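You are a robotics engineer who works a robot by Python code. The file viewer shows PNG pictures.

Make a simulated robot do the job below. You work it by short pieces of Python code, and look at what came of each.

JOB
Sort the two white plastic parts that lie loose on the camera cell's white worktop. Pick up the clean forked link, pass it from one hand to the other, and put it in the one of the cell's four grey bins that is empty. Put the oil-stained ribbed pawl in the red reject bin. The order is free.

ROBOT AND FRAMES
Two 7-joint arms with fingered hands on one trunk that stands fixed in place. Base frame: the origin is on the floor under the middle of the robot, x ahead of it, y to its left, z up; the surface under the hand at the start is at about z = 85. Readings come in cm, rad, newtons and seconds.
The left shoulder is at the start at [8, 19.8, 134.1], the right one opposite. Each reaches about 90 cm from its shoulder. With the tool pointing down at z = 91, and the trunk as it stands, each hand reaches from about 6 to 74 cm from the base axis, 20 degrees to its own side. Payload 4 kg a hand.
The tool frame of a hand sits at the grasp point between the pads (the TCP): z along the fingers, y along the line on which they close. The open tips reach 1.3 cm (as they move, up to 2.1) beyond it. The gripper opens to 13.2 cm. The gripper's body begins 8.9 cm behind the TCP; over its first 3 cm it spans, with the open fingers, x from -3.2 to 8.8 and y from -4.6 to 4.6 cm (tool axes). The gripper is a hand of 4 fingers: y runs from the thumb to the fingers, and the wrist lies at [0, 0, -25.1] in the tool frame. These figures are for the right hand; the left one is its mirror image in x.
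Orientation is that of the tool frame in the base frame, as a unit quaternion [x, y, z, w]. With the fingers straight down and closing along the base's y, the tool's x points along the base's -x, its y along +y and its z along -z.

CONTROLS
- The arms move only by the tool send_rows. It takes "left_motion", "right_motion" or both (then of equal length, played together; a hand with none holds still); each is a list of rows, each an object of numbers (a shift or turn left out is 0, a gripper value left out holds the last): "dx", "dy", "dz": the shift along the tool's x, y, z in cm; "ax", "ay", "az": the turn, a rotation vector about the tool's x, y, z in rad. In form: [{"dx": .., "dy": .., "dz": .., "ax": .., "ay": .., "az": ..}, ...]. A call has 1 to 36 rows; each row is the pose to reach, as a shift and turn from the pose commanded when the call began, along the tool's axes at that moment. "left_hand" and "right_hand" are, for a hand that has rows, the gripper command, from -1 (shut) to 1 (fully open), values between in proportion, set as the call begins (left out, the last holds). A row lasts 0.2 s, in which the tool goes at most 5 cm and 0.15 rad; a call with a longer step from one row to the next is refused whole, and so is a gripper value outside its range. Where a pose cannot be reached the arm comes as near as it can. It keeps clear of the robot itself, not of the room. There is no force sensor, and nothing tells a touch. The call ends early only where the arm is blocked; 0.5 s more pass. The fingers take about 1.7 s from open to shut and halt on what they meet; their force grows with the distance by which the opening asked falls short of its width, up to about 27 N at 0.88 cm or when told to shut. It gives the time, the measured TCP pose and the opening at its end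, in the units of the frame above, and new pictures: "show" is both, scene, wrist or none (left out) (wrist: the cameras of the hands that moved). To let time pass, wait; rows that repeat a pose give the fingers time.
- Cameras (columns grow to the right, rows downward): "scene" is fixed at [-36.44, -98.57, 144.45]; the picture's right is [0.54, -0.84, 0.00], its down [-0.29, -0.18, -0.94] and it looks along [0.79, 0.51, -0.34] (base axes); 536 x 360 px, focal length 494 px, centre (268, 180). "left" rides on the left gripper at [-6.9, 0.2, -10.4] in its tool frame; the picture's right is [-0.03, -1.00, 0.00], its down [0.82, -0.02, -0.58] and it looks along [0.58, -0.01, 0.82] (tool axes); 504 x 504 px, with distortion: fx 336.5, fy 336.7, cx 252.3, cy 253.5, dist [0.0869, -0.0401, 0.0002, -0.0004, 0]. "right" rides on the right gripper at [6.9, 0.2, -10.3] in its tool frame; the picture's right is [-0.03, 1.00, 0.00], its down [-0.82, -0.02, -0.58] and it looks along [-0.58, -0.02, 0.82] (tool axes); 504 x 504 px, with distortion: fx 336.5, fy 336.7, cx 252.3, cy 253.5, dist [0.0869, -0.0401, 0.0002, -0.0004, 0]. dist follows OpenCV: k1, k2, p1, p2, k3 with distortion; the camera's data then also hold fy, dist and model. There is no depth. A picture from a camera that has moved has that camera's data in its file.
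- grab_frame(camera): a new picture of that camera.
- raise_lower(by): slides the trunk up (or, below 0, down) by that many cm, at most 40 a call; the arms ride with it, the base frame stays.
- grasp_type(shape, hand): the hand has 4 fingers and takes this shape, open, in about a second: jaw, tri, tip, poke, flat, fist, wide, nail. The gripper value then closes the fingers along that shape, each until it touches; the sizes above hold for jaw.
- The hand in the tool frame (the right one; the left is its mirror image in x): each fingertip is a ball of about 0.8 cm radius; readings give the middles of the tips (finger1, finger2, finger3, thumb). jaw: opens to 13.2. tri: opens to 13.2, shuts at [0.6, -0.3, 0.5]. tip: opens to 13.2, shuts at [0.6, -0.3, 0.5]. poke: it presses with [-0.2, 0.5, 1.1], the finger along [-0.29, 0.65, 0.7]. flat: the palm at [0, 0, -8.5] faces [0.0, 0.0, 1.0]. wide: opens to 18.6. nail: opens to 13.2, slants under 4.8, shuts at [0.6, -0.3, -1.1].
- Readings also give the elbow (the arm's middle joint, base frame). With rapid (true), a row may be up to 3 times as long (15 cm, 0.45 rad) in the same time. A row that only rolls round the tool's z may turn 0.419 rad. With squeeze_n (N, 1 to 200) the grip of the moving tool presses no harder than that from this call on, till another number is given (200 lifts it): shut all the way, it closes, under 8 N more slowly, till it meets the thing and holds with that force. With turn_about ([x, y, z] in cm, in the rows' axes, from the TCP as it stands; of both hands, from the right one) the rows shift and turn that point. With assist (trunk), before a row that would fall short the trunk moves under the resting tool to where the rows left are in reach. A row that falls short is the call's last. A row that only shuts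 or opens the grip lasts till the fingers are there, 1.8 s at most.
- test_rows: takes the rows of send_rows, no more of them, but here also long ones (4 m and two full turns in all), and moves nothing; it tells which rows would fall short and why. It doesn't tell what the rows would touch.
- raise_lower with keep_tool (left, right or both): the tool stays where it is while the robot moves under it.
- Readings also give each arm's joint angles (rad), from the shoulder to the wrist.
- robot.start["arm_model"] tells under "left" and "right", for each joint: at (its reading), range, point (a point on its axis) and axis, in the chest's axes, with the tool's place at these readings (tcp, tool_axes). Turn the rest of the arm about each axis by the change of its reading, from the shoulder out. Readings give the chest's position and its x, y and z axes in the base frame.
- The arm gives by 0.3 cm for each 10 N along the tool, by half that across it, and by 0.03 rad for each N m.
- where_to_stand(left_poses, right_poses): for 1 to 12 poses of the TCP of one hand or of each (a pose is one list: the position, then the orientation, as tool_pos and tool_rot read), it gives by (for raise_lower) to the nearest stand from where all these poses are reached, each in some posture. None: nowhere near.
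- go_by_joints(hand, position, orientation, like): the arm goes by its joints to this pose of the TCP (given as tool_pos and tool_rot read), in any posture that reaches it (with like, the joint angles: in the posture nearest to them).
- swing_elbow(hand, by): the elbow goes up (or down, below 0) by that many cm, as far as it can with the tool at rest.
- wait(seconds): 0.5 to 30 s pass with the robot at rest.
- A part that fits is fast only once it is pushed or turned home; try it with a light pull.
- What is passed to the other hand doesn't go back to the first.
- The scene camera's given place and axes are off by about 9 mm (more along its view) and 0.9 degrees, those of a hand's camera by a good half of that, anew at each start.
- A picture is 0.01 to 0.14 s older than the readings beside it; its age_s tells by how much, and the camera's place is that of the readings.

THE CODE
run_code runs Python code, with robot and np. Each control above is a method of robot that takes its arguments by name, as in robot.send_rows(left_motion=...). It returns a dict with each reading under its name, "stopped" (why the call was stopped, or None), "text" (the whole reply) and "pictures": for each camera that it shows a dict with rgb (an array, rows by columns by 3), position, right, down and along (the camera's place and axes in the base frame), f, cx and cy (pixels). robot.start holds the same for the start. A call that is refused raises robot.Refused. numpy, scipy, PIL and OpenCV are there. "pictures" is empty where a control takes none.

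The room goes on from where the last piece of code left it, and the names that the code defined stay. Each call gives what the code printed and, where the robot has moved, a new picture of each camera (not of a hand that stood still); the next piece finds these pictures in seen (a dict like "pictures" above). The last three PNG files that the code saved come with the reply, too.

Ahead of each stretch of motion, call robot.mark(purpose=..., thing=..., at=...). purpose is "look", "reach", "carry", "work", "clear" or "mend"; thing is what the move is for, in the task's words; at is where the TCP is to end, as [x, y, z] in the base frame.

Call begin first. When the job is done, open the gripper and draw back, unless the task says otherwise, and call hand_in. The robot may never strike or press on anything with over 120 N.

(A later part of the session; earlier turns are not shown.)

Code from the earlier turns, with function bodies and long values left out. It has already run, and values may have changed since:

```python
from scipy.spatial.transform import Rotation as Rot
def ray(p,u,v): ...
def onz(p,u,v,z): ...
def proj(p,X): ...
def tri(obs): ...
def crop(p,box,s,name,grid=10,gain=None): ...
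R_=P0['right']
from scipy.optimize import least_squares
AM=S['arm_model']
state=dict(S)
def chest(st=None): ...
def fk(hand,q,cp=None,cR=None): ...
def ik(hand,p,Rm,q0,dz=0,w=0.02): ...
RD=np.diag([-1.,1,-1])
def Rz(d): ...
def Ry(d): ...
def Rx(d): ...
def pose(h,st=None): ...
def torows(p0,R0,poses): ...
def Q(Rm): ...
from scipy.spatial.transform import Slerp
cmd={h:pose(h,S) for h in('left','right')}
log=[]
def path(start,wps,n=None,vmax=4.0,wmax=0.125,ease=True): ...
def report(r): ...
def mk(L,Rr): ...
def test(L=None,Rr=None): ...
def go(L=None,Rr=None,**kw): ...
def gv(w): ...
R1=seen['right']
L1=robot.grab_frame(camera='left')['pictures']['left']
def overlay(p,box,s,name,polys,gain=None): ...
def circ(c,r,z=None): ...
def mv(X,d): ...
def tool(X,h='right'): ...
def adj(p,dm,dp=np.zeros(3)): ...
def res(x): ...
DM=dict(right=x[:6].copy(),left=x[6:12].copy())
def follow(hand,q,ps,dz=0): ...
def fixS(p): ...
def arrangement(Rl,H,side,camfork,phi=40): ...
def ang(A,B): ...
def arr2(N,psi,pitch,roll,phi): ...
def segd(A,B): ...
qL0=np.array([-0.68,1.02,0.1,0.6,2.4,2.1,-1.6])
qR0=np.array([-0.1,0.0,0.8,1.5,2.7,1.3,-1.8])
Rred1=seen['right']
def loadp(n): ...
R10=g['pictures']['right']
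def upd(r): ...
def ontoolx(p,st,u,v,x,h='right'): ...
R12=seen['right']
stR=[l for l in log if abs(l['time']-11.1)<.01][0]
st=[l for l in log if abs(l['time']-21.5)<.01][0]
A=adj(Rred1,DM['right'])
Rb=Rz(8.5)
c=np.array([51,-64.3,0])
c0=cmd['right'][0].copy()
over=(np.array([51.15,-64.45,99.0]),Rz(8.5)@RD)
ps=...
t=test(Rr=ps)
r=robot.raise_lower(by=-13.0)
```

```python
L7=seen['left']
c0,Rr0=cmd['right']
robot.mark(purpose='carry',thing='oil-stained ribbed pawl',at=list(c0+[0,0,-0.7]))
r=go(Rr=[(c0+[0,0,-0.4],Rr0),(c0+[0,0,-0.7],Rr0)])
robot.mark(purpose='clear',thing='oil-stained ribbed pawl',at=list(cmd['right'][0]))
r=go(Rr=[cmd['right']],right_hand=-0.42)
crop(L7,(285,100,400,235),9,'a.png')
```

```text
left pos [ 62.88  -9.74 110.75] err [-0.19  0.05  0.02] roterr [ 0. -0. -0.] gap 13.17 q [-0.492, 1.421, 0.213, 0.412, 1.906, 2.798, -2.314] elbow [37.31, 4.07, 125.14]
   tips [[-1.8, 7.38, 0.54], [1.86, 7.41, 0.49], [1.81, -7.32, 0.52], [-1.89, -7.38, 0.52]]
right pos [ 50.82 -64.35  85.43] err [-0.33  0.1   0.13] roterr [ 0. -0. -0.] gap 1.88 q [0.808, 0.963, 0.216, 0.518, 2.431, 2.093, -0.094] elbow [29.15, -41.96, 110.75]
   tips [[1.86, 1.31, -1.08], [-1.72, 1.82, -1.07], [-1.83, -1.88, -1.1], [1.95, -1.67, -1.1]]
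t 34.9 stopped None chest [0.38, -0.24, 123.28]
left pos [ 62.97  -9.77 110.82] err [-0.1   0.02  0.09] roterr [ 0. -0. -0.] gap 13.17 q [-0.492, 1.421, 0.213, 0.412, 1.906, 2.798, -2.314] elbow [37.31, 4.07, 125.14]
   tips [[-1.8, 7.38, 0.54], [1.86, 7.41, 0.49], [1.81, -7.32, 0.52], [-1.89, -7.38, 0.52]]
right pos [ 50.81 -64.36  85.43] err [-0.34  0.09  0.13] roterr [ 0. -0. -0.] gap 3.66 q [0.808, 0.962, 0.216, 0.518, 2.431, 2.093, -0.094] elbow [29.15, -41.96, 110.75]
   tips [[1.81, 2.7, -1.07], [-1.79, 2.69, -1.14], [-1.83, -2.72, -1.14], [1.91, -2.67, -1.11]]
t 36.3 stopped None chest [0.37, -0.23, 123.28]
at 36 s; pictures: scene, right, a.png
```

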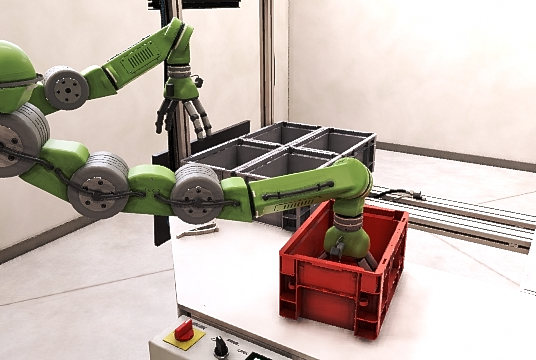

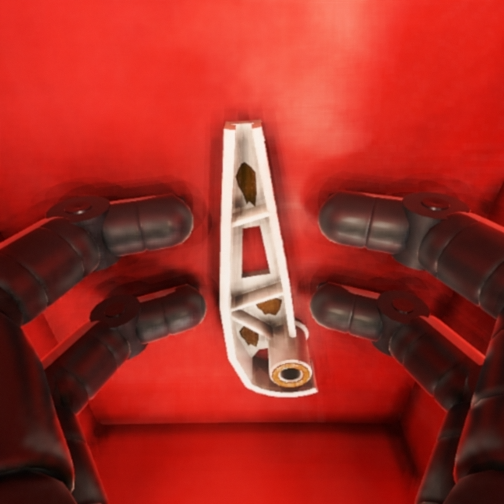

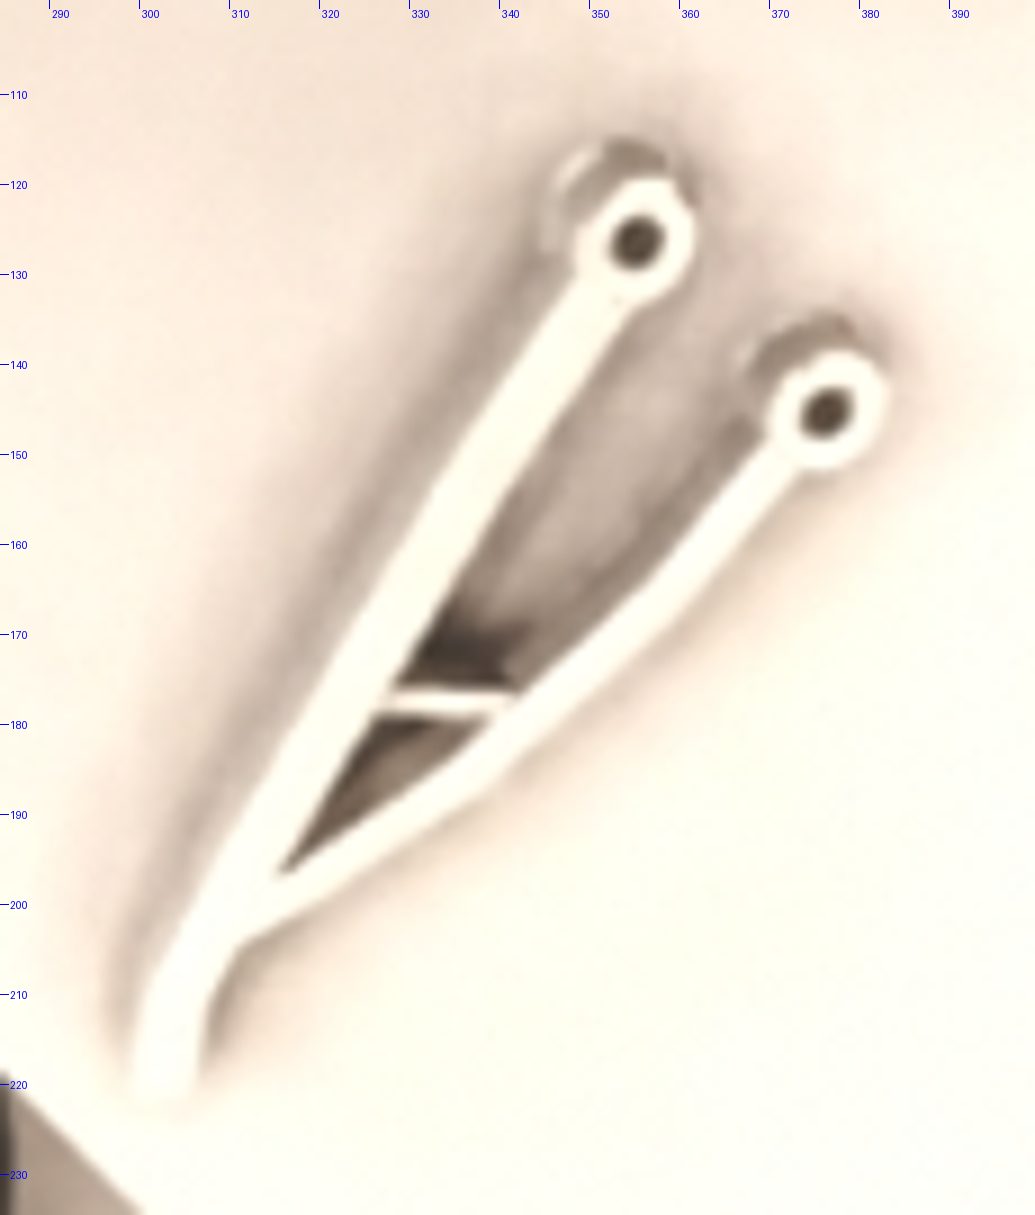

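```python
A=adj(L7,DM['left'])
print('eyes',onz(A,355.3,126.3,86.5),onz(A,376.3,145.2,86.5))
o1=np.array([onz(A,u,v,86.2) for u,v in((299,222),(300.5,210),(308,194.5),(321,172.5),(335,150.5),(348,130.5))])
o2=np.array([onz(A,u,v,86.2) for u,v in((306.5,221),(307.5,211),(311.5,204.5),(338,188),(359.5,168),(373.5,152))])
O=np.array([50.3,-16.1,0]);Rl0=Rz(-30)
print(((o1-O)@Rl0)[:,:2].T,((o2-O)@Rl0)[:,:2].T,sep='\n')
def RRh(head,tilt,roll): return Rz(head)@Ry(-tilt)@Rz(roll)@RD
c0=cmd['right'][0]
Rw=[(c0+[0,0,8],RRh(-45,0,53.5)),(c0+[0,0,17.5],RRh(-45,2,55)),(np.array([51,-57,108.]),RRh(-38,20,88)),(np.array([49,-45,108.]),RRh(-25,38,130)),(np.array([47,-33,104.]),RRh(-12,52,175))]
psR=path(cmd['right'],Rw,vmax=4.1,wmax=0.125);print(len(psR))
qs,e=follow('right',np.array(state['right_joint angles']),psR);print(e)
for q,(p,_) in list(zip(qs,psR))[::2]:
    pts=fk('right',q)[2];print(p,q,pts[2],pts[3],pts[5])
gl=O+Rl0@np.array([7.4,0.55,0]);gl[2]=89.5;print(gl)
psL=path(cmd['left'],[(np.array([59,-16.5,101.]),Rz(-20)@RD),(gl+[0,0,4],Rz(-30)@RD),(gl,Rz(-30)@RD)],n=len(psR))
t=test(L=psL,Rr=psR)
```

```text
eyes [ 61.07 -19.96  86.5 ] [ 59.29 -22.45  86.5 ]
[[-0.38  0.99  3.    5.78  8.37 10.56]
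 [ 0.2   1.    1.44  1.82  2.07  2.27]]
[[ 0.19  1.31  2.22  5.34  8.27 10.28]
 [-0.48  0.23  0.35 -0.9  -1.35 -1.4 ]]
28
1.0049267938583707e-05
[ 51.15 -64.45  86.93] [ 0.8   1.04  0.17  0.47  2.44  2.08 -0.08] [ 17.92 -30.21 114.74] [ 29.75 -42.41 112.19] [ 51.15 -64.45 112.06]
[ 51.15 -64.45  94.29] [ 0.8   1.04  0.36  0.42  2.31  2.29 -0.21] [ 17.92 -30.21 114.74] [ 29.88 -42.54 115.38] [ 51.09 -64.39 119.42]
[ 51.15 -64.45 102.61] [ 0.8   1.1   0.52  0.31  2.2   2.45 -0.35] [ 18.28 -30.58 115.68] [ 29.82 -42.48 120.21] [ 50.56 -63.86 127.73]
[ 51.13 -63.31 105.38] [ 0.78  0.92  0.82  0.32  2.16  2.48 -0.57] [ 17.3  -29.23 113.05] [ 28.62 -40.51 119.35] [ 48.97 -60.77 130.29]
[ 51.08 -60.49 107.23] [ 0.75  0.69  1.11  0.37  2.15  2.5  -0.78] [ 15.61 -27.08 110.26] [ 26.98 -37.72 117.53] [ 46.91 -56.35 131.66]
[ 51.01 -57.36 107.99] [ 0.72  0.45  1.33  0.48  2.18  2.48 -0.96] [ 13.36 -24.67 108.16] [ 25.14 -35.05 115.16] [ 44.55 -52.16 131.71]
[ 50.78 -54.56 108.  ] [ 0.69  0.24  1.47  0.61  2.22  2.43 -1.12] [ 10.89 -22.31 106.94] [ 23.37 -32.55 112.82] [ 42.56 -48.31 130.91]
[ 50.28 -51.54 108.  ] [ 0.65  0.02  1.59  0.77  2.28  2.37 -1.27] [  8.05 -19.97 106.48] [ 21.28 -30.11 110.63] [ 40.22 -44.64 129.97]
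[ 49.65 -48.43 108.  ] [ 0.63 -0.19  1.66  0.95  2.34  2.31 -1.43] [  5.21 -17.92 106.79] [ 19.07 -27.92 108.57] [ 37.69 -41.4  128.95]
[ 49.06 -45.34 108.  ] [ 0.6  -0.36  1.66  1.16  2.41  2.28 -1.61] [  2.99 -16.47 107.55] [ 17.11 -26.2  106.51] [ 35.24 -38.72 127.92]
[ 48.55 -42.33 107.73] [ 0.56 -0.52  1.64  1.36  2.47  2.19 -1.75] [  0.73 -15.37 108.72] [ 14.89 -24.22 104.66] [ 33.21 -35.71 126.49]
[ 48.05 -39.32 106.87] [ 0.51 -0.67  1.58  1.56  2.55  2.08 -1.89] [ -1.18 -14.73 110.06] [ 12.36 -22.35 102.73] [ 31.25 -33.05 124.47]
[ 47.55 -36.31 105.61] [ 0.47 -0.78  1.49  1.73  2.64  1.95 -2.03] [ -2.67 -14.46 111.33] [  9.56 -20.68 100.99] [ 29.41 -30.84 122.12]
[ 47.1 -33.6 104.3] [ 0.44 -0.86  1.4   1.86  2.73  1.84 -2.17] [ -3.71 -14.44 112.34] [  6.93 -19.38  99.78] [ 27.93 -29.2  119.94]
[ 56.98 -19.32  89.5 ]
every row is in reach
left fingertips at the last pose, as now bent (base frame): [[61.9, -13.7, 89.1], [58.8, -11.9, 89.1], [51.4, -24.7, 89.1], [54.6, -26.5, 89.1]]
right fingertips at the last pose, as now bent (base frame): [[46.2, -35.7, 106.0], [44.1, -34.9, 103.2], [45.5, -29.7, 103.5], [47.7, -30.5, 106.4]]
at 36 s; pictures: scene
```

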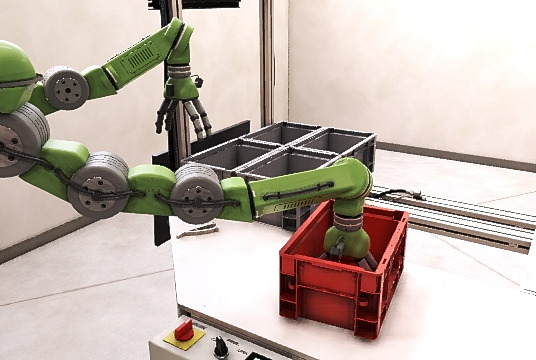

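```python
def arr3(N,psi,pitch,roll,phi,back=0.0,zl=-1.0):
    Rl=Rz(psi)@Ry(pitch)@Rx(roll);a,w,n=Rl.T;f=np.radians(phi)
    RL=Rl@RD;pL=N+a*(7.4-2.3)+w*(-0.25)+n*zl
    zR=a*np.cos(f)-n*np.sin(f);xR=a*np.sin(f)+n*np.cos(f)
    RR=np.array([xR,np.cross(zR,xR),zR]).T;pR=N-1.8*xR-(0.5+back)*zR
    return (pL,RL),(pR,RR)
gL=(gl*[1,1,0]+[0,0,84.6],Rz(-30)@RD)
for N,psi,pitch,roll,phi in(([52,-17,101],0,0,-8,36),([53,-14,102],5,0,-10,36),([52,-17,101],0,0,-8,20)):
    Lh,Rh=arr3(np.array(N,float),psi,pitch,roll,phi);_,Rp=arr3(np.array(N,float),psi,pitch,roll,phi,back=4)
    print(N,psi,roll,phi,ik('left',*Lh,qL0),ik('right',*Rh,qR0),ik('right',*Rp,qR0))
    test(L=[cmd['left'],cmd['left'],(gl+[0,0,10],gL[1]),(gl,gL[1]),gL,gL,Lh,Lh,Lh],Rr=Rw+[Rw[-1],Rw[-1],Rp,Rh])
```

```text
[52, -17, 101] 0 -8 36 (array([-0.6 ,  0.92,  0.55,  0.53,  2.28,  2.5 , -1.91]), np.float64(3.391890628700846e-05), np.float64(6.052617745919335e-07)) (array([-0.21, -0.65,  0.99,  2.02,  2.36,  1.73, -2.06]), np.float64(2.1061525865553096e-05), np.float64(1.027705884891256e-06)) (array([-0.26, -0.75,  1.06,  2.12,  2.27,  1.83, -2.09]), np.float64(2.649601756583979e-05), np.float64(1.4426897647601916e-06))
every row is in reach
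left fingertips at the last pose, as now bent (base frame): [[58.6, -10.0, 98.6], [55.0, -10.0, 98.6], [55.0, -24.6, 100.7], [58.6, -24.6, 100.7]]
right fingertips at the last pose, as now bent (base frame): [[50.4, -19.4, 102.4], [48.3, -19.9, 99.5], [48.3, -14.5, 98.7], [50.5, -14.1, 101.7]]
[53, -14, 102] 5 -10 36 (array([-0.53,  0.82,  0.69,  0.55,  2.26,  2.56, -1.92]), np.float64(3.914018879324724e-05), np.float64(5.948079757026429e-07)) (array([-0.26, -0.61,  1.03,  1.96,  2.35,  1.75, -2.12]), np.float64(2.1266434561468e-05), np.float64(1.1790077830151147e-06)) (array([-0.31, -0.72,  1.11,  2.05,  2.27,  1.85, -2.15]), np.float64(2.6822006404937187e-05), np.float64(1.5925550293797215e-06))
right hand would fall short: row 8 (row 8: joint 3, 6 at its end (1 is at the shoulder); short by 14.1 cm and 4.381 rad; another posture of the arm reaches the last pose; with assist the robot looks for a place from which the rows are in reach)
left fingertips at the last pose, as now bent (base frame): [[58.9, -6.5, 99.4], [55.3, -6.8, 99.4], [56.6, -21.3, 101.9], [60.2, -21.0, 101.9]]
right fingertips at the last pose, as now bent (base frame): [[51.6, -16.5, 103.5], [49.6, -17.2, 100.6], [49.1, -11.9, 99.6], [51.2, -11.2, 102.6]]
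[52, -17, 101] 0 -8 20 (array([-0.6 ,  0.92,  0.55,  0.53,  2.28,  2.5 , -1.91]), np.float64(3.391890628700846e-05), np.float64(6.052617745919335e-07)) (array([-0.19, -0.69,  0.67,  2.19,  2.55,  1.15, -1.8 ]), np.float64(1.972522010006876e-05), np.float64(7.185052254703808e-07)) (array([-0.25, -0.78,  0.64,  2.34,  2.48,  1.2 , -1.76]), np.float64(2.521680843241415e-05), np.float64(8.91226299812209e-07))
every row is in reach
left fingertips at the last pose, as now bent (base frame): [[58.6, -10.0, 98.6], [55.0, -10.0, 98.6], [55.0, -24.6, 100.7], [58.6, -24.6, 100.7]]
right fingertips at the last pose, as now bent (base frame): [[50.2, -19.5, 102.0], [49.0, -20.0, 98.6], [49.0, -14.6, 97.9], [50.2, -14.1, 101.3]]
at 36 s; pictures: scene
```

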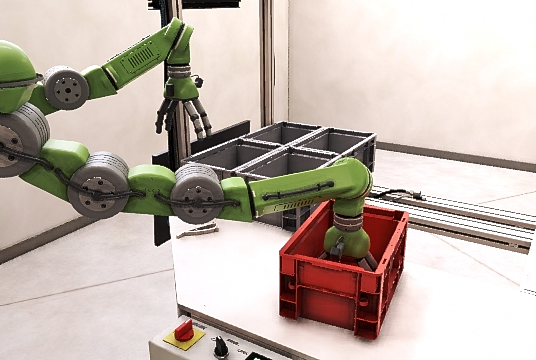

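```python
gl=O+Rl0@np.array([7.35,0.41,0]);gl[2]=89.0
gl[:2]+=[0.15,0]
psL=path(cmd['left'],[(np.array([59,-16.5,101.]),Rz(-20)@RD),(gl+[0,0,4],Rz(-30)@RD),(gl,Rz(-30)@RD)],n=len(psR))
t=test(L=psL,Rr=psR)
if t.startswith('every'):
    robot.mark(purpose='reach',thing='clean forked link',at=list(gl))
    r=robot.grasp_type(shape='nail',hand='left');upd(r)
    r=go(L=psL,Rr=psR,left_hand=-0.285)
```

```text
every row is in reach
left fingertips at the last pose, as now bent (base frame): [[62.0, -13.8, 88.6], [58.9, -12.0, 88.6], [51.5, -24.8, 88.6], [54.6, -26.6, 88.6]]
right fingertips at the last pose, as now bent (base frame): [[46.2, -35.7, 106.0], [44.1, -34.9, 103.2], [45.5, -29.7, 103.5], [47.7, -30.5, 106.4]]
left pos [ 62.98  -9.77 110.81] err [-0.09  0.02  0.08] roterr [ 0. -0. -0.] gap 13.17 q [-0.492, 1.421, 0.213, 0.412, 1.906, 2.798, -2.314] elbow [37.31, 4.07, 125.14]
   tips [[-1.8, 7.38, 0.54], [1.86, 7.41, 0.49], [1.81, -7.32, 0.52], [-1.89, -7.38, 0.52]]
right pos [ 50.81 -64.36  85.43] err [-0.34  0.09  0.13] roterr [ 0. -0. -0.] gap 3.66 q [0.808, 0.962, 0.216, 0.518, 2.431, 2.093, -0.094] elbow [29.15, -41.96, 110.75]
   tips [[1.81, 2.7, -1.07], [-1.79, 2.69, -1.14], [-1.83, -2.72, -1.14], [1.91, -2.67, -1.11]]
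t 37.2 stopped None chest [0.37, -0.23, 123.28]
left pos [ 56.69 -19.2   89.08] err [-0.33  0.22  0.08] roterr [-0.   -0.    0.01] gap 4.81 q [-0.674, 1.023, 0.258, 0.489, 2.367, 2.201, -2.192] elbow [32.54, -0.02, 112.02]
   tips [[-1.76, 3.23, -1.06], [1.8, 3.19, -1.09], [1.86, -3.2, -1.09], [-1.77, -3.23, -0.99]]
right pos [ 46.77 -32.68 104.14] err [-0.23  0.32  0.14] roterr [ 0.  0. -0.] gap 3.67 q [0.431, -0.737, 1.274, 1.983, 2.663, 1.983, -2.26] elbow [8.49, -20.06, 97.09]
   tips [[1.81, 2.7, -1.07], [-1.79, 2.69, -1.14], [-1.83, -2.72, -1.14], [1.91, -2.67, -1.11]]
t 43.9 stopped None chest [0.28, -0.19, 122.06]
at 44 s; pictures: scene, right, left
```

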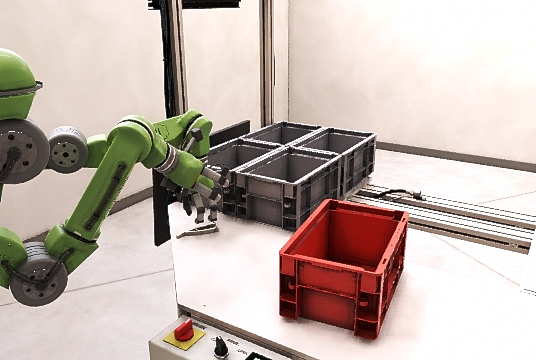

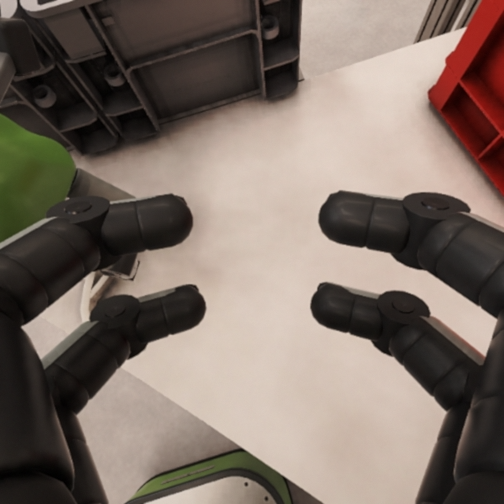

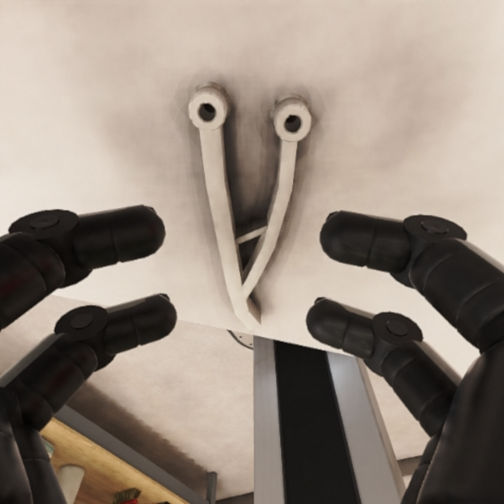

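```python
L8=seen['left'];R13=seen['right'];st8=dict(state)
crop(L8,(130,70,350,345),4,'a.png',gain=(0,230))
crop(R13,(130,170,380,345),4,'b.png',gain=(0,200))
```

```text
at 44 s; pictures: a.png, b.png
```

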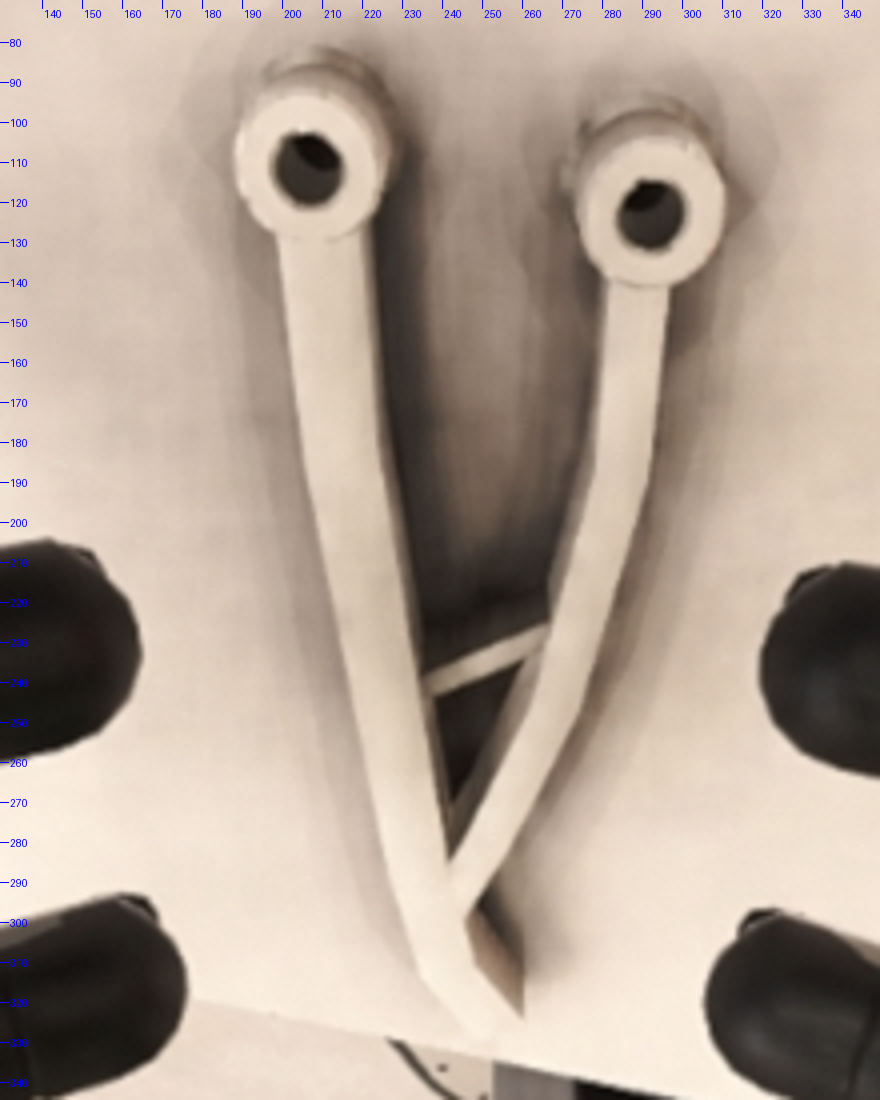

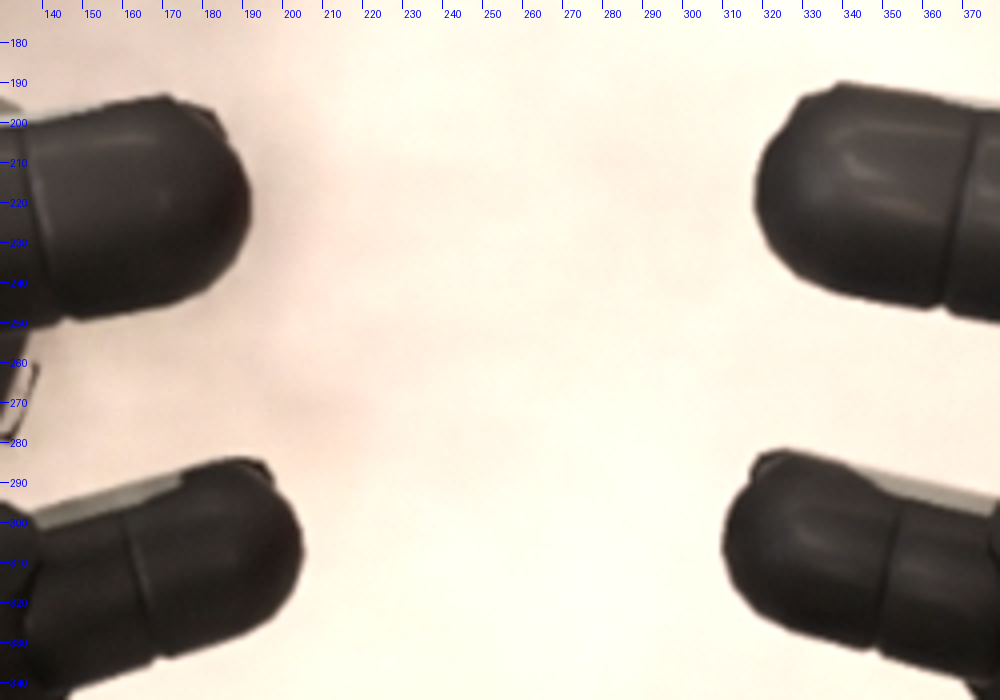

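```python
views2=dict(R0=(R_,'right'),R1=(R1,'right'),L1=(L1,'left'),L7=(L7,'left'),L8=(L8,'left'))
pts2=dict(e2=dict(R0=(248.3,9),R1=(444.6,136.5),L1=(331,97.7),L7=(355.3,126.3),L8=(206.5,111.7)),
 e1=dict(R1=(390.3,141.3),L1=(347.6,113),L7=(376.3,145.2),L8=(292.2,123)),
 apex=dict(L1=(301.5,156.7),L7=(315.3,196.7),L8=(241.5,285.5)),
 neck=dict(L1=(298.5,163.5),L7=(311.5,204.5),L8=(246.5,298)),
 tipr=dict(L1=(295.3,177.3),L7=(306.5,221),L8=(260.3,324)),
 ribr=dict(R1=(410,48),L1=(321.5,141),L7=(340.5,178),L8=(266.5,228)),
 ribl=dict(R1=(440.5,24),L1=(310.5,140),L7=(327.5,177.5),L8=(235.5,241)),
 kink=dict(R1=(403.5,29),L1=(318,150),L7=(338,188),L8=(274.5,247)),
 kink2=dict(R1=(388.5,94),L1=(335.5,132),L7=(359.5,168),L8=(291.7,188)))
vn2=list(views2);n2=list(pts2)
X0=np.array([onz(L7,*pts2[n]['L7'],86.3) for n in n2])
def tipuv(p,st,h,dm,T):
    pp,Rm=pose(h,st);return proj(adj(p,dm),np.array(T)@Rm.T+pp)
def res2(x):
    dm=dict(right=x[:6],left=x[6:12]);dp=x[12:27].reshape(-1,3);dzv,dyv=x[27:29];X=x[29:].reshape(-1,3)
    out=[x[:3]/0.3,x[3:6]/0.006,x[6:9]/0.3,x[9:12]/0.006,dp.ravel()/0.13,[dzv/0.15,dyv/0.2]]
    V={k:adj(views2[k][0],dm[views2[k][1]],dp[i]) for i,k in enumerate(vn2)}
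    for n,P in zip(n2,X):
        for k,uv in pts2[n].items(): out.append((proj(V[k],P)[0]-uv)/(0.6 if n[0]=='e' else 1.2))
    z=-1.1+dzv;w=3.72/2+dyv
    out.append((tipuv(R13,st8,'right',dm['right'],[[1.8,-w,z],[1.8,w,z],[-1.8,-w,z],[-1.8,w,z]])-[(192,221),(318,218),(205.3,307.5),(310,305)]).ravel()/2.5)
    w=4.8/2+dyv;z=-1.06+dzv
    out.append((tipuv(L8,st8,'left',dm['left'],[[-1.8,w,z],[-1.8,-w,z],[1.8,w,z],[1.8,-w,z]])-[(165,232.5),(319.3,237),(176.3,316.5),(305.5,320)]).ravel()/2.5)
    return np.concatenate(out)
s=least_squares(res2,np.r_[np.zeros(29),X0.ravel()]);x=s.x
sd=np.sqrt(np.diag(np.linalg.inv(s.jac.T@s.jac)))
print(s.cost,len(s.fun),'r',x[:3],np.round(x[3:6],4).tolist(),'l',x[6:9],np.round(x[9:12],4).tolist(),x[27:29]);print(x[12:27].reshape(-1,3));print(s.fun[-16:]*2.5)
LK=dict(zip(n2,x[29:].reshape(-1,3)))
DM=dict(right=x[:6].copy(),left=x[6:12].copy());dp8=x[24:27]
pl,Rl_=pose('left',st8)
for n,e in zip(n2,sd[29:].reshape(-1,3)): print(n,LK[n],e,'tool',(LK[n]-dp8-pl)@Rl_)
A=adj(L8,DM['left'],dp8)
for nm,uvs in(('left side',((198.7,128),(205.5,187),(213,228),(226.5,287),(234.5,313),(249,329))),('right side',((296.7,141),(291.7,188),(274.5,247),(246.5,298),(248,310),(260.3,324)))):
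    print(nm);print((np.array([onz(A,u,v,LK['kink'][2]) for u,v in uvs])-dp8-pl)@Rl_)
```

```text
7.920576080873024 113 r [-0.19  0.05  0.16] [0.0001, -0.0013, -0.0017] l [ 0.34 -0.38 -0.13] [0.0006, 0.0014, -0.0009] [-0.06  0.04]
[[ 0.01 -0.01  0.  ]
 [-0.06  0.01 -0.04]
 [-0.03  0.04 -0.03]
 [ 0.01 -0.06  0.04]
 [ 0.07  0.01  0.03]]
[ 0.69  0.19 -0.11  0.49 -0.06 -0.33 -0.62  0.41 -0.24  1.45  0.46  0.28  0.21 -0.76  0.85 -2.16]
e2 [ 61.41 -20.24  86.43] [0.1  0.1  0.23] tool [-4.55  1.38  2.69]
e1 [ 59.63 -22.76  86.42] [0.1  0.1  0.23] tool [-4.25 -1.69  2.7 ]
apex [ 53.82 -17.41  86.51] [0.16 0.12 0.27] tool [3.45 0.1  2.59]
neck [ 52.77 -17.13  86.28] [0.17 0.12 0.28] tool [ 4.5  -0.17  2.82]
tipr [ 50.63 -16.84  86.19] [0.18 0.12 0.28] tool [ 6.5  -0.98  2.9 ]
ribr [ 55.98 -19.89  86.16] [0.11 0.1  0.24] tool [ 0.34 -1.    2.95]
ribl [ 56.01 -18.32  86.16] [0.11 0.11 0.24] tool [1.09 0.39 2.95]
kink [ 54.94 -19.8   86.28] [0.11 0.1  0.24] tool [ 1.29 -1.43  2.82]
kink2 [ 57.24 -21.69  86.23] [0.11 0.1  0.24] tool [-1.64 -1.94  2.89]
left side
[[-3.95  1.73  2.83]
 [-1.63  1.61  2.83]
 [ 0.32  1.39  2.82]
 [ 3.77  0.85  2.81]
 [ 5.59  0.45  2.81]
 [ 6.81 -0.35  2.81]]
right side
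[[-3.58 -1.95  2.84]
 [-1.68 -1.94  2.83]
 [ 1.27 -1.42  2.82]
 [ 4.49 -0.17  2.81]
 [ 5.35 -0.27  2.81]
 [ 6.4  -0.97  2.81]]
at 44 s; pictures: none, as the robot has not moved
```

```python
c0,RL0=cmd['left']
tg=c0+RL0@np.array([-0.45,-0.14,0]);tg[2]=84.62
ps=[(np.r_[c0[:2]+(tg[:2]-c0[:2])*f,z],RL0) for f,z in((0.5,88.5),(1,87.5),(1,86.3),(1,85.4),(1,84.9),(1,84.62))]
robot.mark(purpose='reach',thing='clean forked link',at=list(tg))
r=go(L=ps)
```

```text
left pos [ 57.01 -19.69  84.82] err [-0.33  0.08  0.2 ] roterr [-0.   -0.    0.01] gap 4.77 q [-0.677, 1.101, 0.086, 0.457, 2.477, 2.011, -2.079] elbow [32.56, -0.02, 111.29]
   tips [[-1.76, 3.23, -1.06], [1.8, 3.19, -1.09], [1.86, -3.2, -1.09], [-1.77, -3.23, -0.99]]
right pos [ 46.76 -32.67 104.16] err [-0.24  0.33  0.16] roterr [ 0. -0. -0.] gap 3.67 q [0.431, -0.737, 1.272, 1.983, 2.663, 1.981, -2.26] elbow [8.49, -20.06, 97.09]
   tips [[1.81, 2.7, -1.07], [-1.79, 2.69, -1.14], [-1.83, -2.72, -1.14], [1.91, -2.67, -1.11]]
t 45.4 stopped None chest [0.27, -0.19, 122.07]
at 45 s; pictures: scene, left
```

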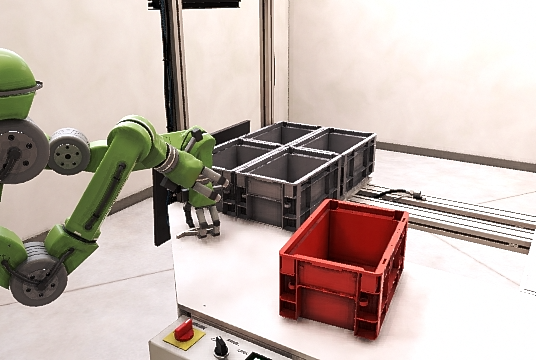

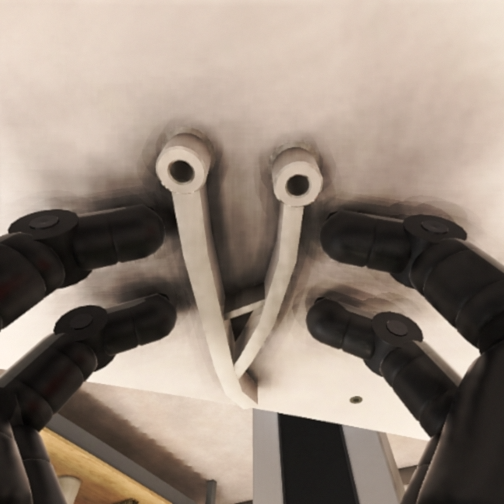

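```python
L9=seen['left']
robot.mark(purpose='reach',thing='clean forked link',at=list(cmd['left'][0]))
r=go(L=[cmd['left']],left_hand=-1,squeeze_n=8)
r=robot.grasp_type(shape='jaw',hand='right');upd(r)
```

```text
left pos [ 56.98 -19.66  84.8 ] err [-0.36  0.11  0.18] roterr [-0.   -0.    0.01] gap 2.89 q [-0.675, 1.1, 0.087, 0.459, 2.477, 2.011, -2.08] elbow [32.56, -0.02, 111.29]
   tips [[-1.83, 2.35, -1.12], [1.78, 1.85, -1.0], [1.82, -1.91, -1.03], [-1.85, -2.63, -1.08]]
right pos [ 46.75 -32.67 104.16] err [-0.25  0.33  0.16] roterr [ 0. -0. -0.] gap 3.67 q [0.431, -0.737, 1.274, 1.983, 2.663, 1.981, -2.26] elbow [8.49, -20.06, 97.09]
   tips [[1.81, 2.7, -1.07], [-1.79, 2.69, -1.14], [-1.83, -2.72, -1.14], [1.91, -2.67, -1.11]]
t 46.7 stopped None chest [0.25, -0.19, 122.07]
left pos [ 57.01 -19.69  84.68] err [-0.33  0.08  0.06] roterr [-0.   -0.    0.01] gap 2.72 q [-0.675, 1.098, 0.087, 0.461, 2.477, 2.011, -2.08] elbow [32.98, -0.07, 111.24]
   tips [[-1.85, 2.22, -1.1], [1.74, 1.97, -1.05], [1.81, -1.77, -1.07], [-1.8, -2.43, -1.08]]
right pos [ 46.77 -32.67 104.15] err [-0.23  0.33  0.15] roterr [ 0.  0. -0.] gap 12.75 q [0.431, -0.737, 1.274, 1.983, 2.663, 1.983, -2.26] elbow [8.49, -20.06, 97.09]
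   tips [[1.85, 7.26, 0.58], [-1.86, 7.29, 0.5], [-1.83, -7.25, 0.61], [1.88, -7.18, 0.58]]
t 47.7 stopped None chest [0.28, -0.2, 122.07]
at 48 s; pictures: scene, right, left
```

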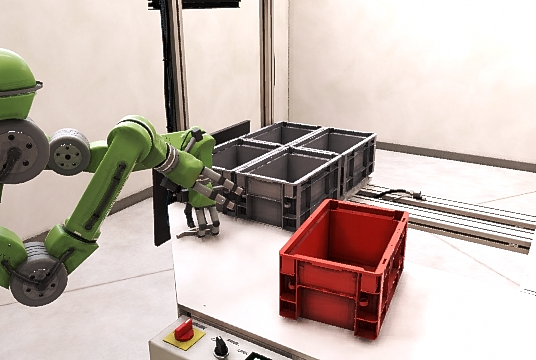

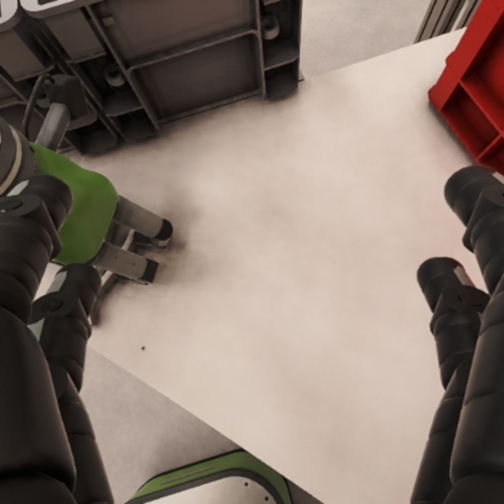

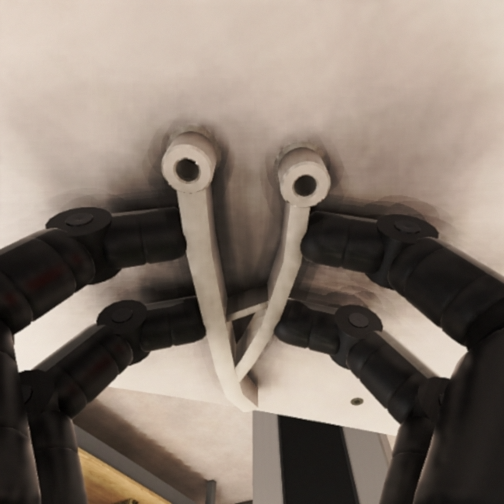

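```python
L10=seen['left']
neckL=np.array([5.3,0.2,-0.93])
def arr4(N,head,roll,phi,back=0.0,neck=neckL,loc=9.6):
    Rn=Rz(head)@Rx(roll);a,w,n=Rn.T;f=np.radians(phi)
    RL=Rn@Rz(-loc)@RD;pL=N-RL@neck
    zR=a*np.cos(f)-n*np.sin(f);xR=a*np.sin(f)+n*np.cos(f)
    RR=np.array([xR,np.cross(zR,xR),zR]).T;pR=N-1.8*xR-(0.5+back)*zR
    return (pL,RL),(pR,RR)
N=np.array([52.5,-17,101.])
Lh,Rh=arr4(N,3,-8,36);_,Rp=arr4(N,3,-8,36,back=4.5)
print(Lh[0],Rh[0],Rp[0])
c0,RL0=cmd['left']
slow=[(c0+[0,0,d],RL0) for d in(0.5,1.3,2.3)]
zs=np.cumsum([1.3,1.6,1.8,1.9,1.9,1.7,1.4,1.0,0.6]);f=zs/zs[-1]
sl=Slerp([0,1],Rot.from_matrix([RL0,Lh[1]]))
psL=slow+[(np.r_[c0[:2]+(Lh[0][:2]-c0[:2])*k,slow[-1][0][2]+(Lh[0][2]-slow[-1][0][2])*k],sl(min(1,k)).as_matrix()) for k in f]
psL+=[Lh]*2
psR=[cmd['right']]*3+path(cmd['right'],[Rp],n=11)
qs,e=follow('right',np.array(state['right_joint angles']),psR[::2]+[Rh]);print(e,qs[-2:])
qs,e=follow('left',np.array(state['left_joint angles']),psL[::2]);print(e,qs[-1])
t=test(L=psL+[Lh],Rr=psR+[Rh])
```

```text
[ 57.75 -17.93 100.23] [ 51.05 -17.24  99.85] [ 47.39 -17.06 102.47]
7.010209754094721e-06 [[-0.17 -0.82  1.18  2.08  2.39  1.82 -2.16]
 [-0.15 -0.7   1.11  1.95  2.45  1.71 -2.12]]
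6.477696228722529e-05 [-0.6   1.01  0.48  0.52  2.29  2.49 -2.01]
every row is in reach
left fingertips at the last pose, as now bent (base frame): [[59.5, -15.6, 101.1], [55.8, -15.5, 101.1], [55.4, -19.2, 101.6], [58.9, -20.2, 101.8]]
right fingertips at the last pose, as now bent (base frame): [[52.7, -24.0, 102.0], [50.5, -24.6, 99.2], [49.7, -10.2, 97.2], [52.0, -9.8, 100.1]]
at 48 s; pictures: scene
```

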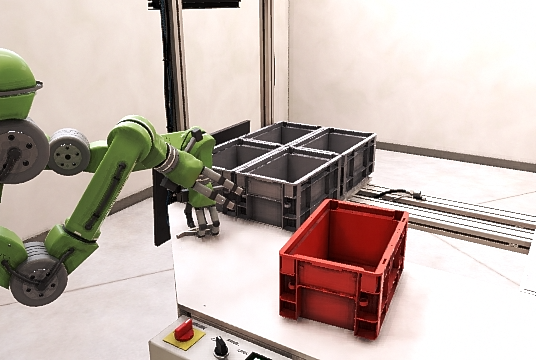

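```python
robot.mark(purpose='carry',thing='clean forked link',at=list(Lh[0]))
r=go(L=psL,Rr=psR,right_hand=gv(4.2))
```

```text
left pos [ 57.2  -19.18  90.98] err [-0.55 -1.25 -9.25] roterr [ 0.1  -0.02 -0.29] gap 2.72 q [-0.656, 1.009, 0.304, 0.517, 2.361, 2.262, -2.128] elbow [32.8, 0.66, 111.87]
   tips [[-1.85, 2.22, -1.1], [1.84, 1.82, -1.08], [1.81, -1.77, -1.07], [-1.8, -2.43, -1.08]]
right pos [ 46.74 -30.06 103.67] err [ -0.65 -13.     1.2 ] roterr [ 0.17  0.01 -0.26] gap 4.54 q [0.332, -0.747, 1.227, 2.054, 2.602, 1.984, -2.271] elbow [7.61, -19.58, 96.17]
   tips [[1.74, 2.6, 0.51], [-1.82, 2.61, 0.5], [-1.82, -2.68, 0.51], [1.92, -3.52, 0.5]]
t 49.6 stopped stopped in row 7 (right hand): the arm was blocked (arm near the robot's body); the commanded pose is now the measured one chest [0.42, -0.17, 121.68]
time: 49.6
left_tool_pos: [57.2, -19.18, 90.98]
left_tool_rot: [0.201, 0.979, -0.021, 0.003]
left_finger_gap: 2.72
left_shape: nail
left_fingertips: [[-1.85, 2.22, -1.1], [1.84, 1.82, -1.08], [1.81, -1.77, -1.07], [-1.8, -2.43, -1.08]]
left_joint angles: [-0.656, 1.009, 0.304, 0.517, 2.361, 2.262, -2.128]
left_elbow: [32.8, 0.66, 111.87]
right_tool_pos: [46.74, -30.06, 103.67]
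right_tool_rot: [0.892, -0.1, 0.441, 0.032]
right_finger_gap: 4.54
right_shape: jaw
right_fingertips: [[1.74, 2.6, 0.51], [-1.82, 2.61, 0.5], [-1.82, -2.68, 0.51], [1.92, -3.52, 0.5]]
right_joint angles: [0.332, -0.747, 1.227, 2.054, 2.602, 1.984, -2.271]
right_elbow: [7.61, -19.58, 96.17]
left joints allow a turn about the tool's z of: [1.047, -5.061]
right joints allow a turn about the tool's z of: [5.585, 0.0]
trunk travel left (down, up): [-62.6, 21.4]
chest position: [0.42, -0.17, 121.68]
chest axes: [[1.0, 0.0, -0.0023], [0.0, 1.0, 0.002], [0.0023, -0.002, 1.0]]
stopped in row 7 (right hand): the arm was blocked (arm near the robot's body); the commanded pose is now the measured one
at 50 s; pictures: scene, right, left
```

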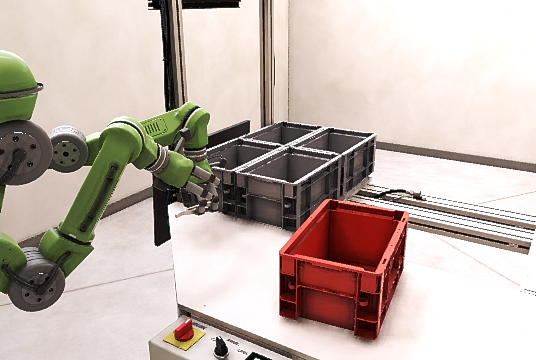

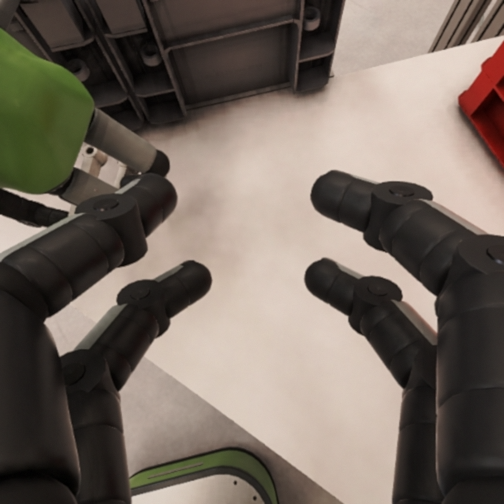

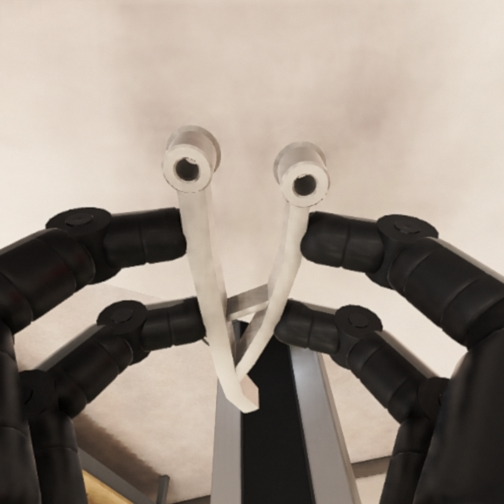

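```python
for h in cmd: cmd[h]=pose(h)
qr=np.array(state['right_joint angles']);ql=np.array(state['left_joint angles'])
print(fk('right',qr)[2])
def ikj3(hand,p,Rm,q0,j3):
    rg=np.array(AM[hand]['range']);q0=np.clip(q0,rg[:,0]+1e-3,rg[:,1]-1e-3)
    def f(q):
        a,B,_=fk(hand,q);return np.r_[a-p,20*Rot.from_matrix(Rm.T@B).as_rotvec(),5*(q[2]-j3)]
    r=least_squares(f,q0,bounds=(rg[:,0],rg[:,1]));return r.x,np.linalg.norm(r.fun)
for N_,head,roll,phi in(([52.5,-17,101],3,-8,36),([55.5,-13,102],3,-10,38),([57,-11,102],3,-12,40),([57,-13,100],3,-16,40)):
    Lh,Rh=arr4(np.array(N_,float),head,roll,phi);Rp=(Rh[0]+[-2.2,0,3.5],Rh[1])
    a,e,_=ik('left',*Lh,ql);PA=fk('left',a)[2];print(N_,'L',a,round(e,2),'wrist',PA[5])
    for j3 in(1.2,0.9,0.6,0.3):
        q,e=ikj3('right',*Rp,qr,j3);P=fk('right',q)[2];print('   ',q,round(e,2),P[2],P[3],P[5],'sep',round(segd(PA[1:],P[1:]),1))
print(ikj3('right',*cmd['right'],qr,0.6),fk('right',ikj3('right',*cmd['right'],qr,0.6)[0])[2][2:4])
```

```text
[[  7.87 -19.79 131.69]
 [  7.89 -19.78 121.68]
 [ -2.88 -16.05 109.35]
 [  7.5  -19.61  96.13]
 [ 15.55 -22.4  102.09]
 [ 26.73 -26.27 119.15]
 [ 32.19 -27.31 114.9 ]]
[52.5, -17, 101] L [-0.6   1.01  0.49  0.52  2.27  2.5  -2.02] 0.0 wrist [ 57.57 -14.44 125.12]
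    [-0.17 -0.73  1.2   2.03  2.36  1.89 -2.22] 0.0 [ -3.18 -21.68 109.2 ] [  7.44 -19.84  95.83] [ 28.44 -16.24 117.97] sep 15.2
    [-0.17 -0.46  0.9   2.2   2.25  2.1  -2.35] 0.0 [  0.55 -21.03 106.63] [ 10.83 -19.26  92.98] [ 28.44 -16.24 117.97] sep 15.2
    [-0.17 -0.22  0.6   2.37  2.13  2.28 -2.49] 0.0 [  4.34 -20.38 105.28] [ 13.83 -18.74  91.06] [ 28.44 -16.24 117.97] sep 15.2
    [-0.17 -0.    0.3   2.54  2.02  2.44 -2.61] 0.0 [  7.87 -19.77 104.89] [ 16.13 -18.34  89.9 ] [ 28.44 -16.24 117.97] sep 15.2
[55.5, -13, 102] L [-0.51  1.02  0.5   0.51  2.31  2.5  -2.1 ] 0.0 wrist [ 60.52  -9.6  126.02]
    [-0.33 -0.51  1.2   1.86  2.13  2.05 -2.25] 0.0 [  0.13 -22.41 107.03] [ 12.89 -18.07  96.37] [ 31.89 -11.62 119.64] sep 13.5
    [-0.33 -0.27  0.9   2.04  2.01  2.23 -2.4 ] 0.0 [  3.65 -21.22 105.5 ] [ 15.78 -17.09  94.06] [ 31.89 -11.62 119.64] sep 13.5
    [-0.33 -0.05  0.6   2.22  1.89  2.4  -2.55] 0.0 [  7.09 -20.05 104.91] [ 18.31 -16.23  92.47] [ 31.89 -11.62 119.64] sep 13.5
    [-0.33  0.15  0.3   2.4   1.78  2.54 -2.68] 0.0 [ 10.24 -18.98 105.08] [ 20.21 -15.58  91.5 ] [ 31.89 -11.61 119.64] sep 13.5
[57, -11, 102] L [-0.46  1.02  0.49  0.53  2.36  2.49 -2.13] 0.0 wrist [ 61.98  -6.76 125.9 ]
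    [-0.4  -0.4   1.2   1.74  2.02  2.11 -2.28] 0.0 [  1.83 -22.31 106.23] [ 15.25 -16.71  97.09] [ 33.87  -8.94 120.26] sep 12.6
    [-0.4  -0.18  0.9   1.94  1.9   2.29 -2.44] 0.0 [  5.12 -20.93 105.16] [ 17.85 -15.63  94.92] [ 33.87  -8.94 120.26] sep 12.6
    [-0.4   0.02  0.6   2.13  1.78  2.44 -2.58] 0.0 [  8.3  -19.61 104.9 ] [ 20.09 -14.69  93.41] [ 33.87  -8.94 120.26] sep 12.6
    [-0.4   0.22  0.3   2.3   1.67  2.57 -2.71] 0.0 [ 11.23 -18.39 105.29] [ 21.79 -13.98  92.47] [ 33.87  -8.94 120.26] sep 12.6
[57, -13, 100] L [-0.46  1.    0.4   0.62  2.49  2.39 -2.04] 0.0 wrist [ 61.89  -7.11 123.56]
    [-0.36 -0.49  1.2   1.75  2.07  1.99 -2.26] 0.0 [  0.52 -22.58 106.86] [ 13.32 -17.71  96.49] [ 33.82  -9.92 118.01] sep 13.5
    [-0.36 -0.27  0.9   1.95  1.97  2.16 -2.4 ] 0.0 [  3.77 -21.34 105.48] [ 15.79 -16.77  94.09] [ 33.82  -9.92 118.01] sep 13.5
    [-0.36 -0.06  0.6   2.13  1.87  2.3  -2.53] 0.0 [  6.98 -20.12 104.92] [ 17.96 -15.95  92.39] [ 33.82  -9.92 118.01] sep 13.5
    [-0.36  0.13  0.3   2.31  1.79  2.41 -2.63] 0.0 [  9.97 -18.99 105.04] [ 19.61 -15.32  91.3 ] [ 33.82  -9.92 118.01] sep 13.5
(array([ 0.33, -0.18,  0.6 ,  2.39,  2.32,  2.44, -2.52]), np.float64(4.460172158870611e-14)) [[  5.03 -18.77 105.17]
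 [ 14.6  -22.04  91.28]]
at 50 s; pictures: none, as the robot has not moved
```

```python
robot.mark(purpose='mend',thing='clean forked link',at=list(cmd['right'][0]))
r=robot.swing_elbow(hand='right',by=-3.5);upd(r);print(r['text'][-300:])
N=np.array([54.5,-16,101.5])
Lh,Rh=arr4(N,4,-10,37);Rp=(Rh[0]+[-2.8,0,3.2],Rh[1])
psL=path(cmd['left'],[(cmd['left'][0]*.6+Lh[0]*.4+[-0.5,0,1.5],Slerp([0,1],Rot.from_matrix([cmd['left'][1],Lh[1]]))(0.4).as_matrix()),Lh],n=8,vmax=2.4)+[Lh]*3
c0=cmd['right'][0]
psR=path(cmd['right'],[(np.array([49.3,-26,104.]),Slerp([0,1],Rot.from_matrix([cmd['right'][1],Rp[1]]))(0.33).as_matrix()),Rp],n=11)
for (p,_),(p2,_) in zip(psL,psR): print(p,p2)
qs,e=follow('right',np.array(state['right_joint angles']),psR+[Rh]);print(e,qs[::2],qs[-1])
t=test(L=psL+[Lh],Rr=psR+[Rh])
```

```text
left pos [ 57.15 -19.08  90.94] err [-0.05  0.1  -0.04] roterr [-0. -0.  0.] gap 2.67 q [-0.656, 1.011, 0.325, 0.51, 2.344, 2.29, -2.145] elbow [32.96, 0.61, 111.45]
   tips [[-1.85, 2.22, -1.1], [1.84, 1.82, -1.08], [1.81, -1.77, -1.07], [-1.8, -2.43, -1.08]]
right pos [ 46.66 -29.95 103.8 ] err [-0.08  0.11  0.13] roterr [-0. -0. -0.] gap 4.14 q [0.33, -0.705, 1.23, 2.058, 2.564, 2.054, -2.3] elbow [8.89, -19.82, 95.18]
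   tips [[1.76, 2.89, 0.64], [-1.76, 2.84, 0.49], [-1.81, -2.94, 0.54], [1.85, -2.86, 0.51]]
t 50.5 stopped None chest [0.24, -0.08, 120.61]
1, -2.94, 0.54], [1.85, -2.86, 0.51]]
right_joint angles: [0.33, -0.705, 1.23, 2.058, 2.564, 2.054, -2.3]
right_elbow: [8.89, -19.82, 95.18]
trunk travel left (down, up): [-62.6, 21.4]
chest position: [0.24, -0.08, 120.61]
chest axes: [[1.0, 0.0, -0.0018], [0.0, 1.0, 0.0012], [0.0018, -0.0012, 1.0]]
[ 57.21 -19.1   91.66] [ 47.16 -29.56 103.73]
[ 57.28 -18.91  92.99] [ 47.99 -28.55 103.85]
[ 57.46 -18.63  94.61] [ 48.85 -27.24 103.96]
[ 57.69 -18.3   96.17] [ 49.33 -25.87 104.  ]
[ 58.07 -17.93  97.67] [ 49.58 -24.44 104.  ]
[ 58.74 -17.48  99.11] [ 49.8  -22.97 103.98]
[ 59.41 -17.07 100.23] [ 49.97 -21.46 103.94]
[ 59.77 -16.86 100.77] [ 50.11 -19.91 103.87]
[ 59.77 -16.86 100.77] [ 50.2  -18.3  103.76]
[ 59.77 -16.86 100.77] [ 50.23 -16.97 103.65]
[ 59.77 -16.86 100.77] [ 50.23 -16.3  103.58]
8.399368886462743e-06 [[ 0.31 -0.68  1.23  2.02  2.56  2.05 -2.3 ]
 [ 0.2  -0.65  1.24  1.98  2.5   2.03 -2.29]
 [ 0.1  -0.65  1.25  1.96  2.45  2.01 -2.3 ]
 [-0.01 -0.65  1.25  1.95  2.39  1.99 -2.29]
 [-0.13 -0.65  1.25  1.94  2.32  1.98 -2.29]
 [-0.2  -0.65  1.25  1.93  2.28  1.97 -2.28]] [-0.18 -0.57  1.15  1.86  2.37  1.83 -2.21]
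every row is in reach
left fingertips at the last pose, as now bent (base frame): [[61.7, -14.6, 101.5], [58.1, -14.7, 101.4], [57.7, -18.3, 102.1], [61.2, -19.2, 102.3]]
right fingertips at the last pose, as now bent (base frame): [[54.7, -18.8, 102.1], [52.5, -19.5, 99.3], [52.1, -13.8, 98.3], [54.3, -13.1, 101.2]]
at 50 s; pictures: scene, right
```

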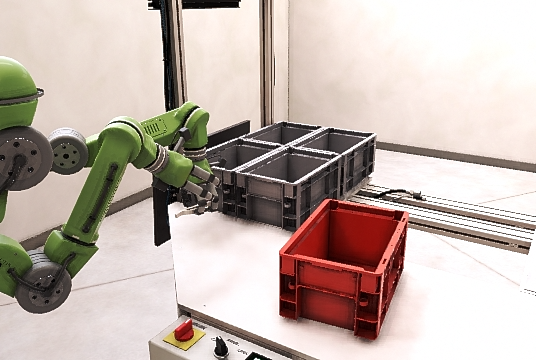

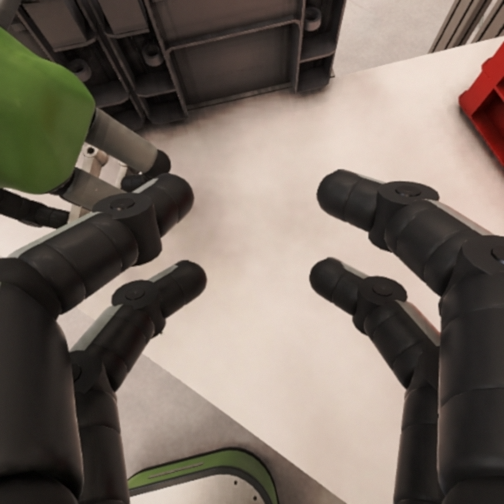

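```python
robot.mark(purpose='carry',thing='clean forked link',at=list(Lh[0]))
r=go(L=psL,Rr=psR)
```

```text
left pos [ 59.78 -16.9  100.81] err [ 0.01 -0.04  0.04] roterr [ 0. -0. -0.] gap 2.62 q [-0.562, 1.045, 0.475, 0.525, 2.297, 2.512, -2.039] elbow [34.59, 2.97, 115.15]
   tips [[-1.85, 2.22, -1.1], [1.84, 1.82, -1.08], [1.81, -1.77, -1.07], [-1.8, -2.43, -1.08]]
right pos [ 50.2  -16.27 103.75] err [-0.03  0.03  0.17] roterr [-0. -0. -0.] gap 4.17 q [-0.225, -0.667, 1.258, 1.948, 2.257, 1.977, -2.278] elbow [10.19, -19.27, 95.74]
   tips [[1.76, 2.89, 0.64], [-1.76, 2.84, 0.49], [-1.81, -2.94, 0.54], [1.85, -2.86, 0.51]]
t 53.1 stopped None chest [0.29, -0.05, 120.61]
at 53 s; pictures: scene, right, left
```

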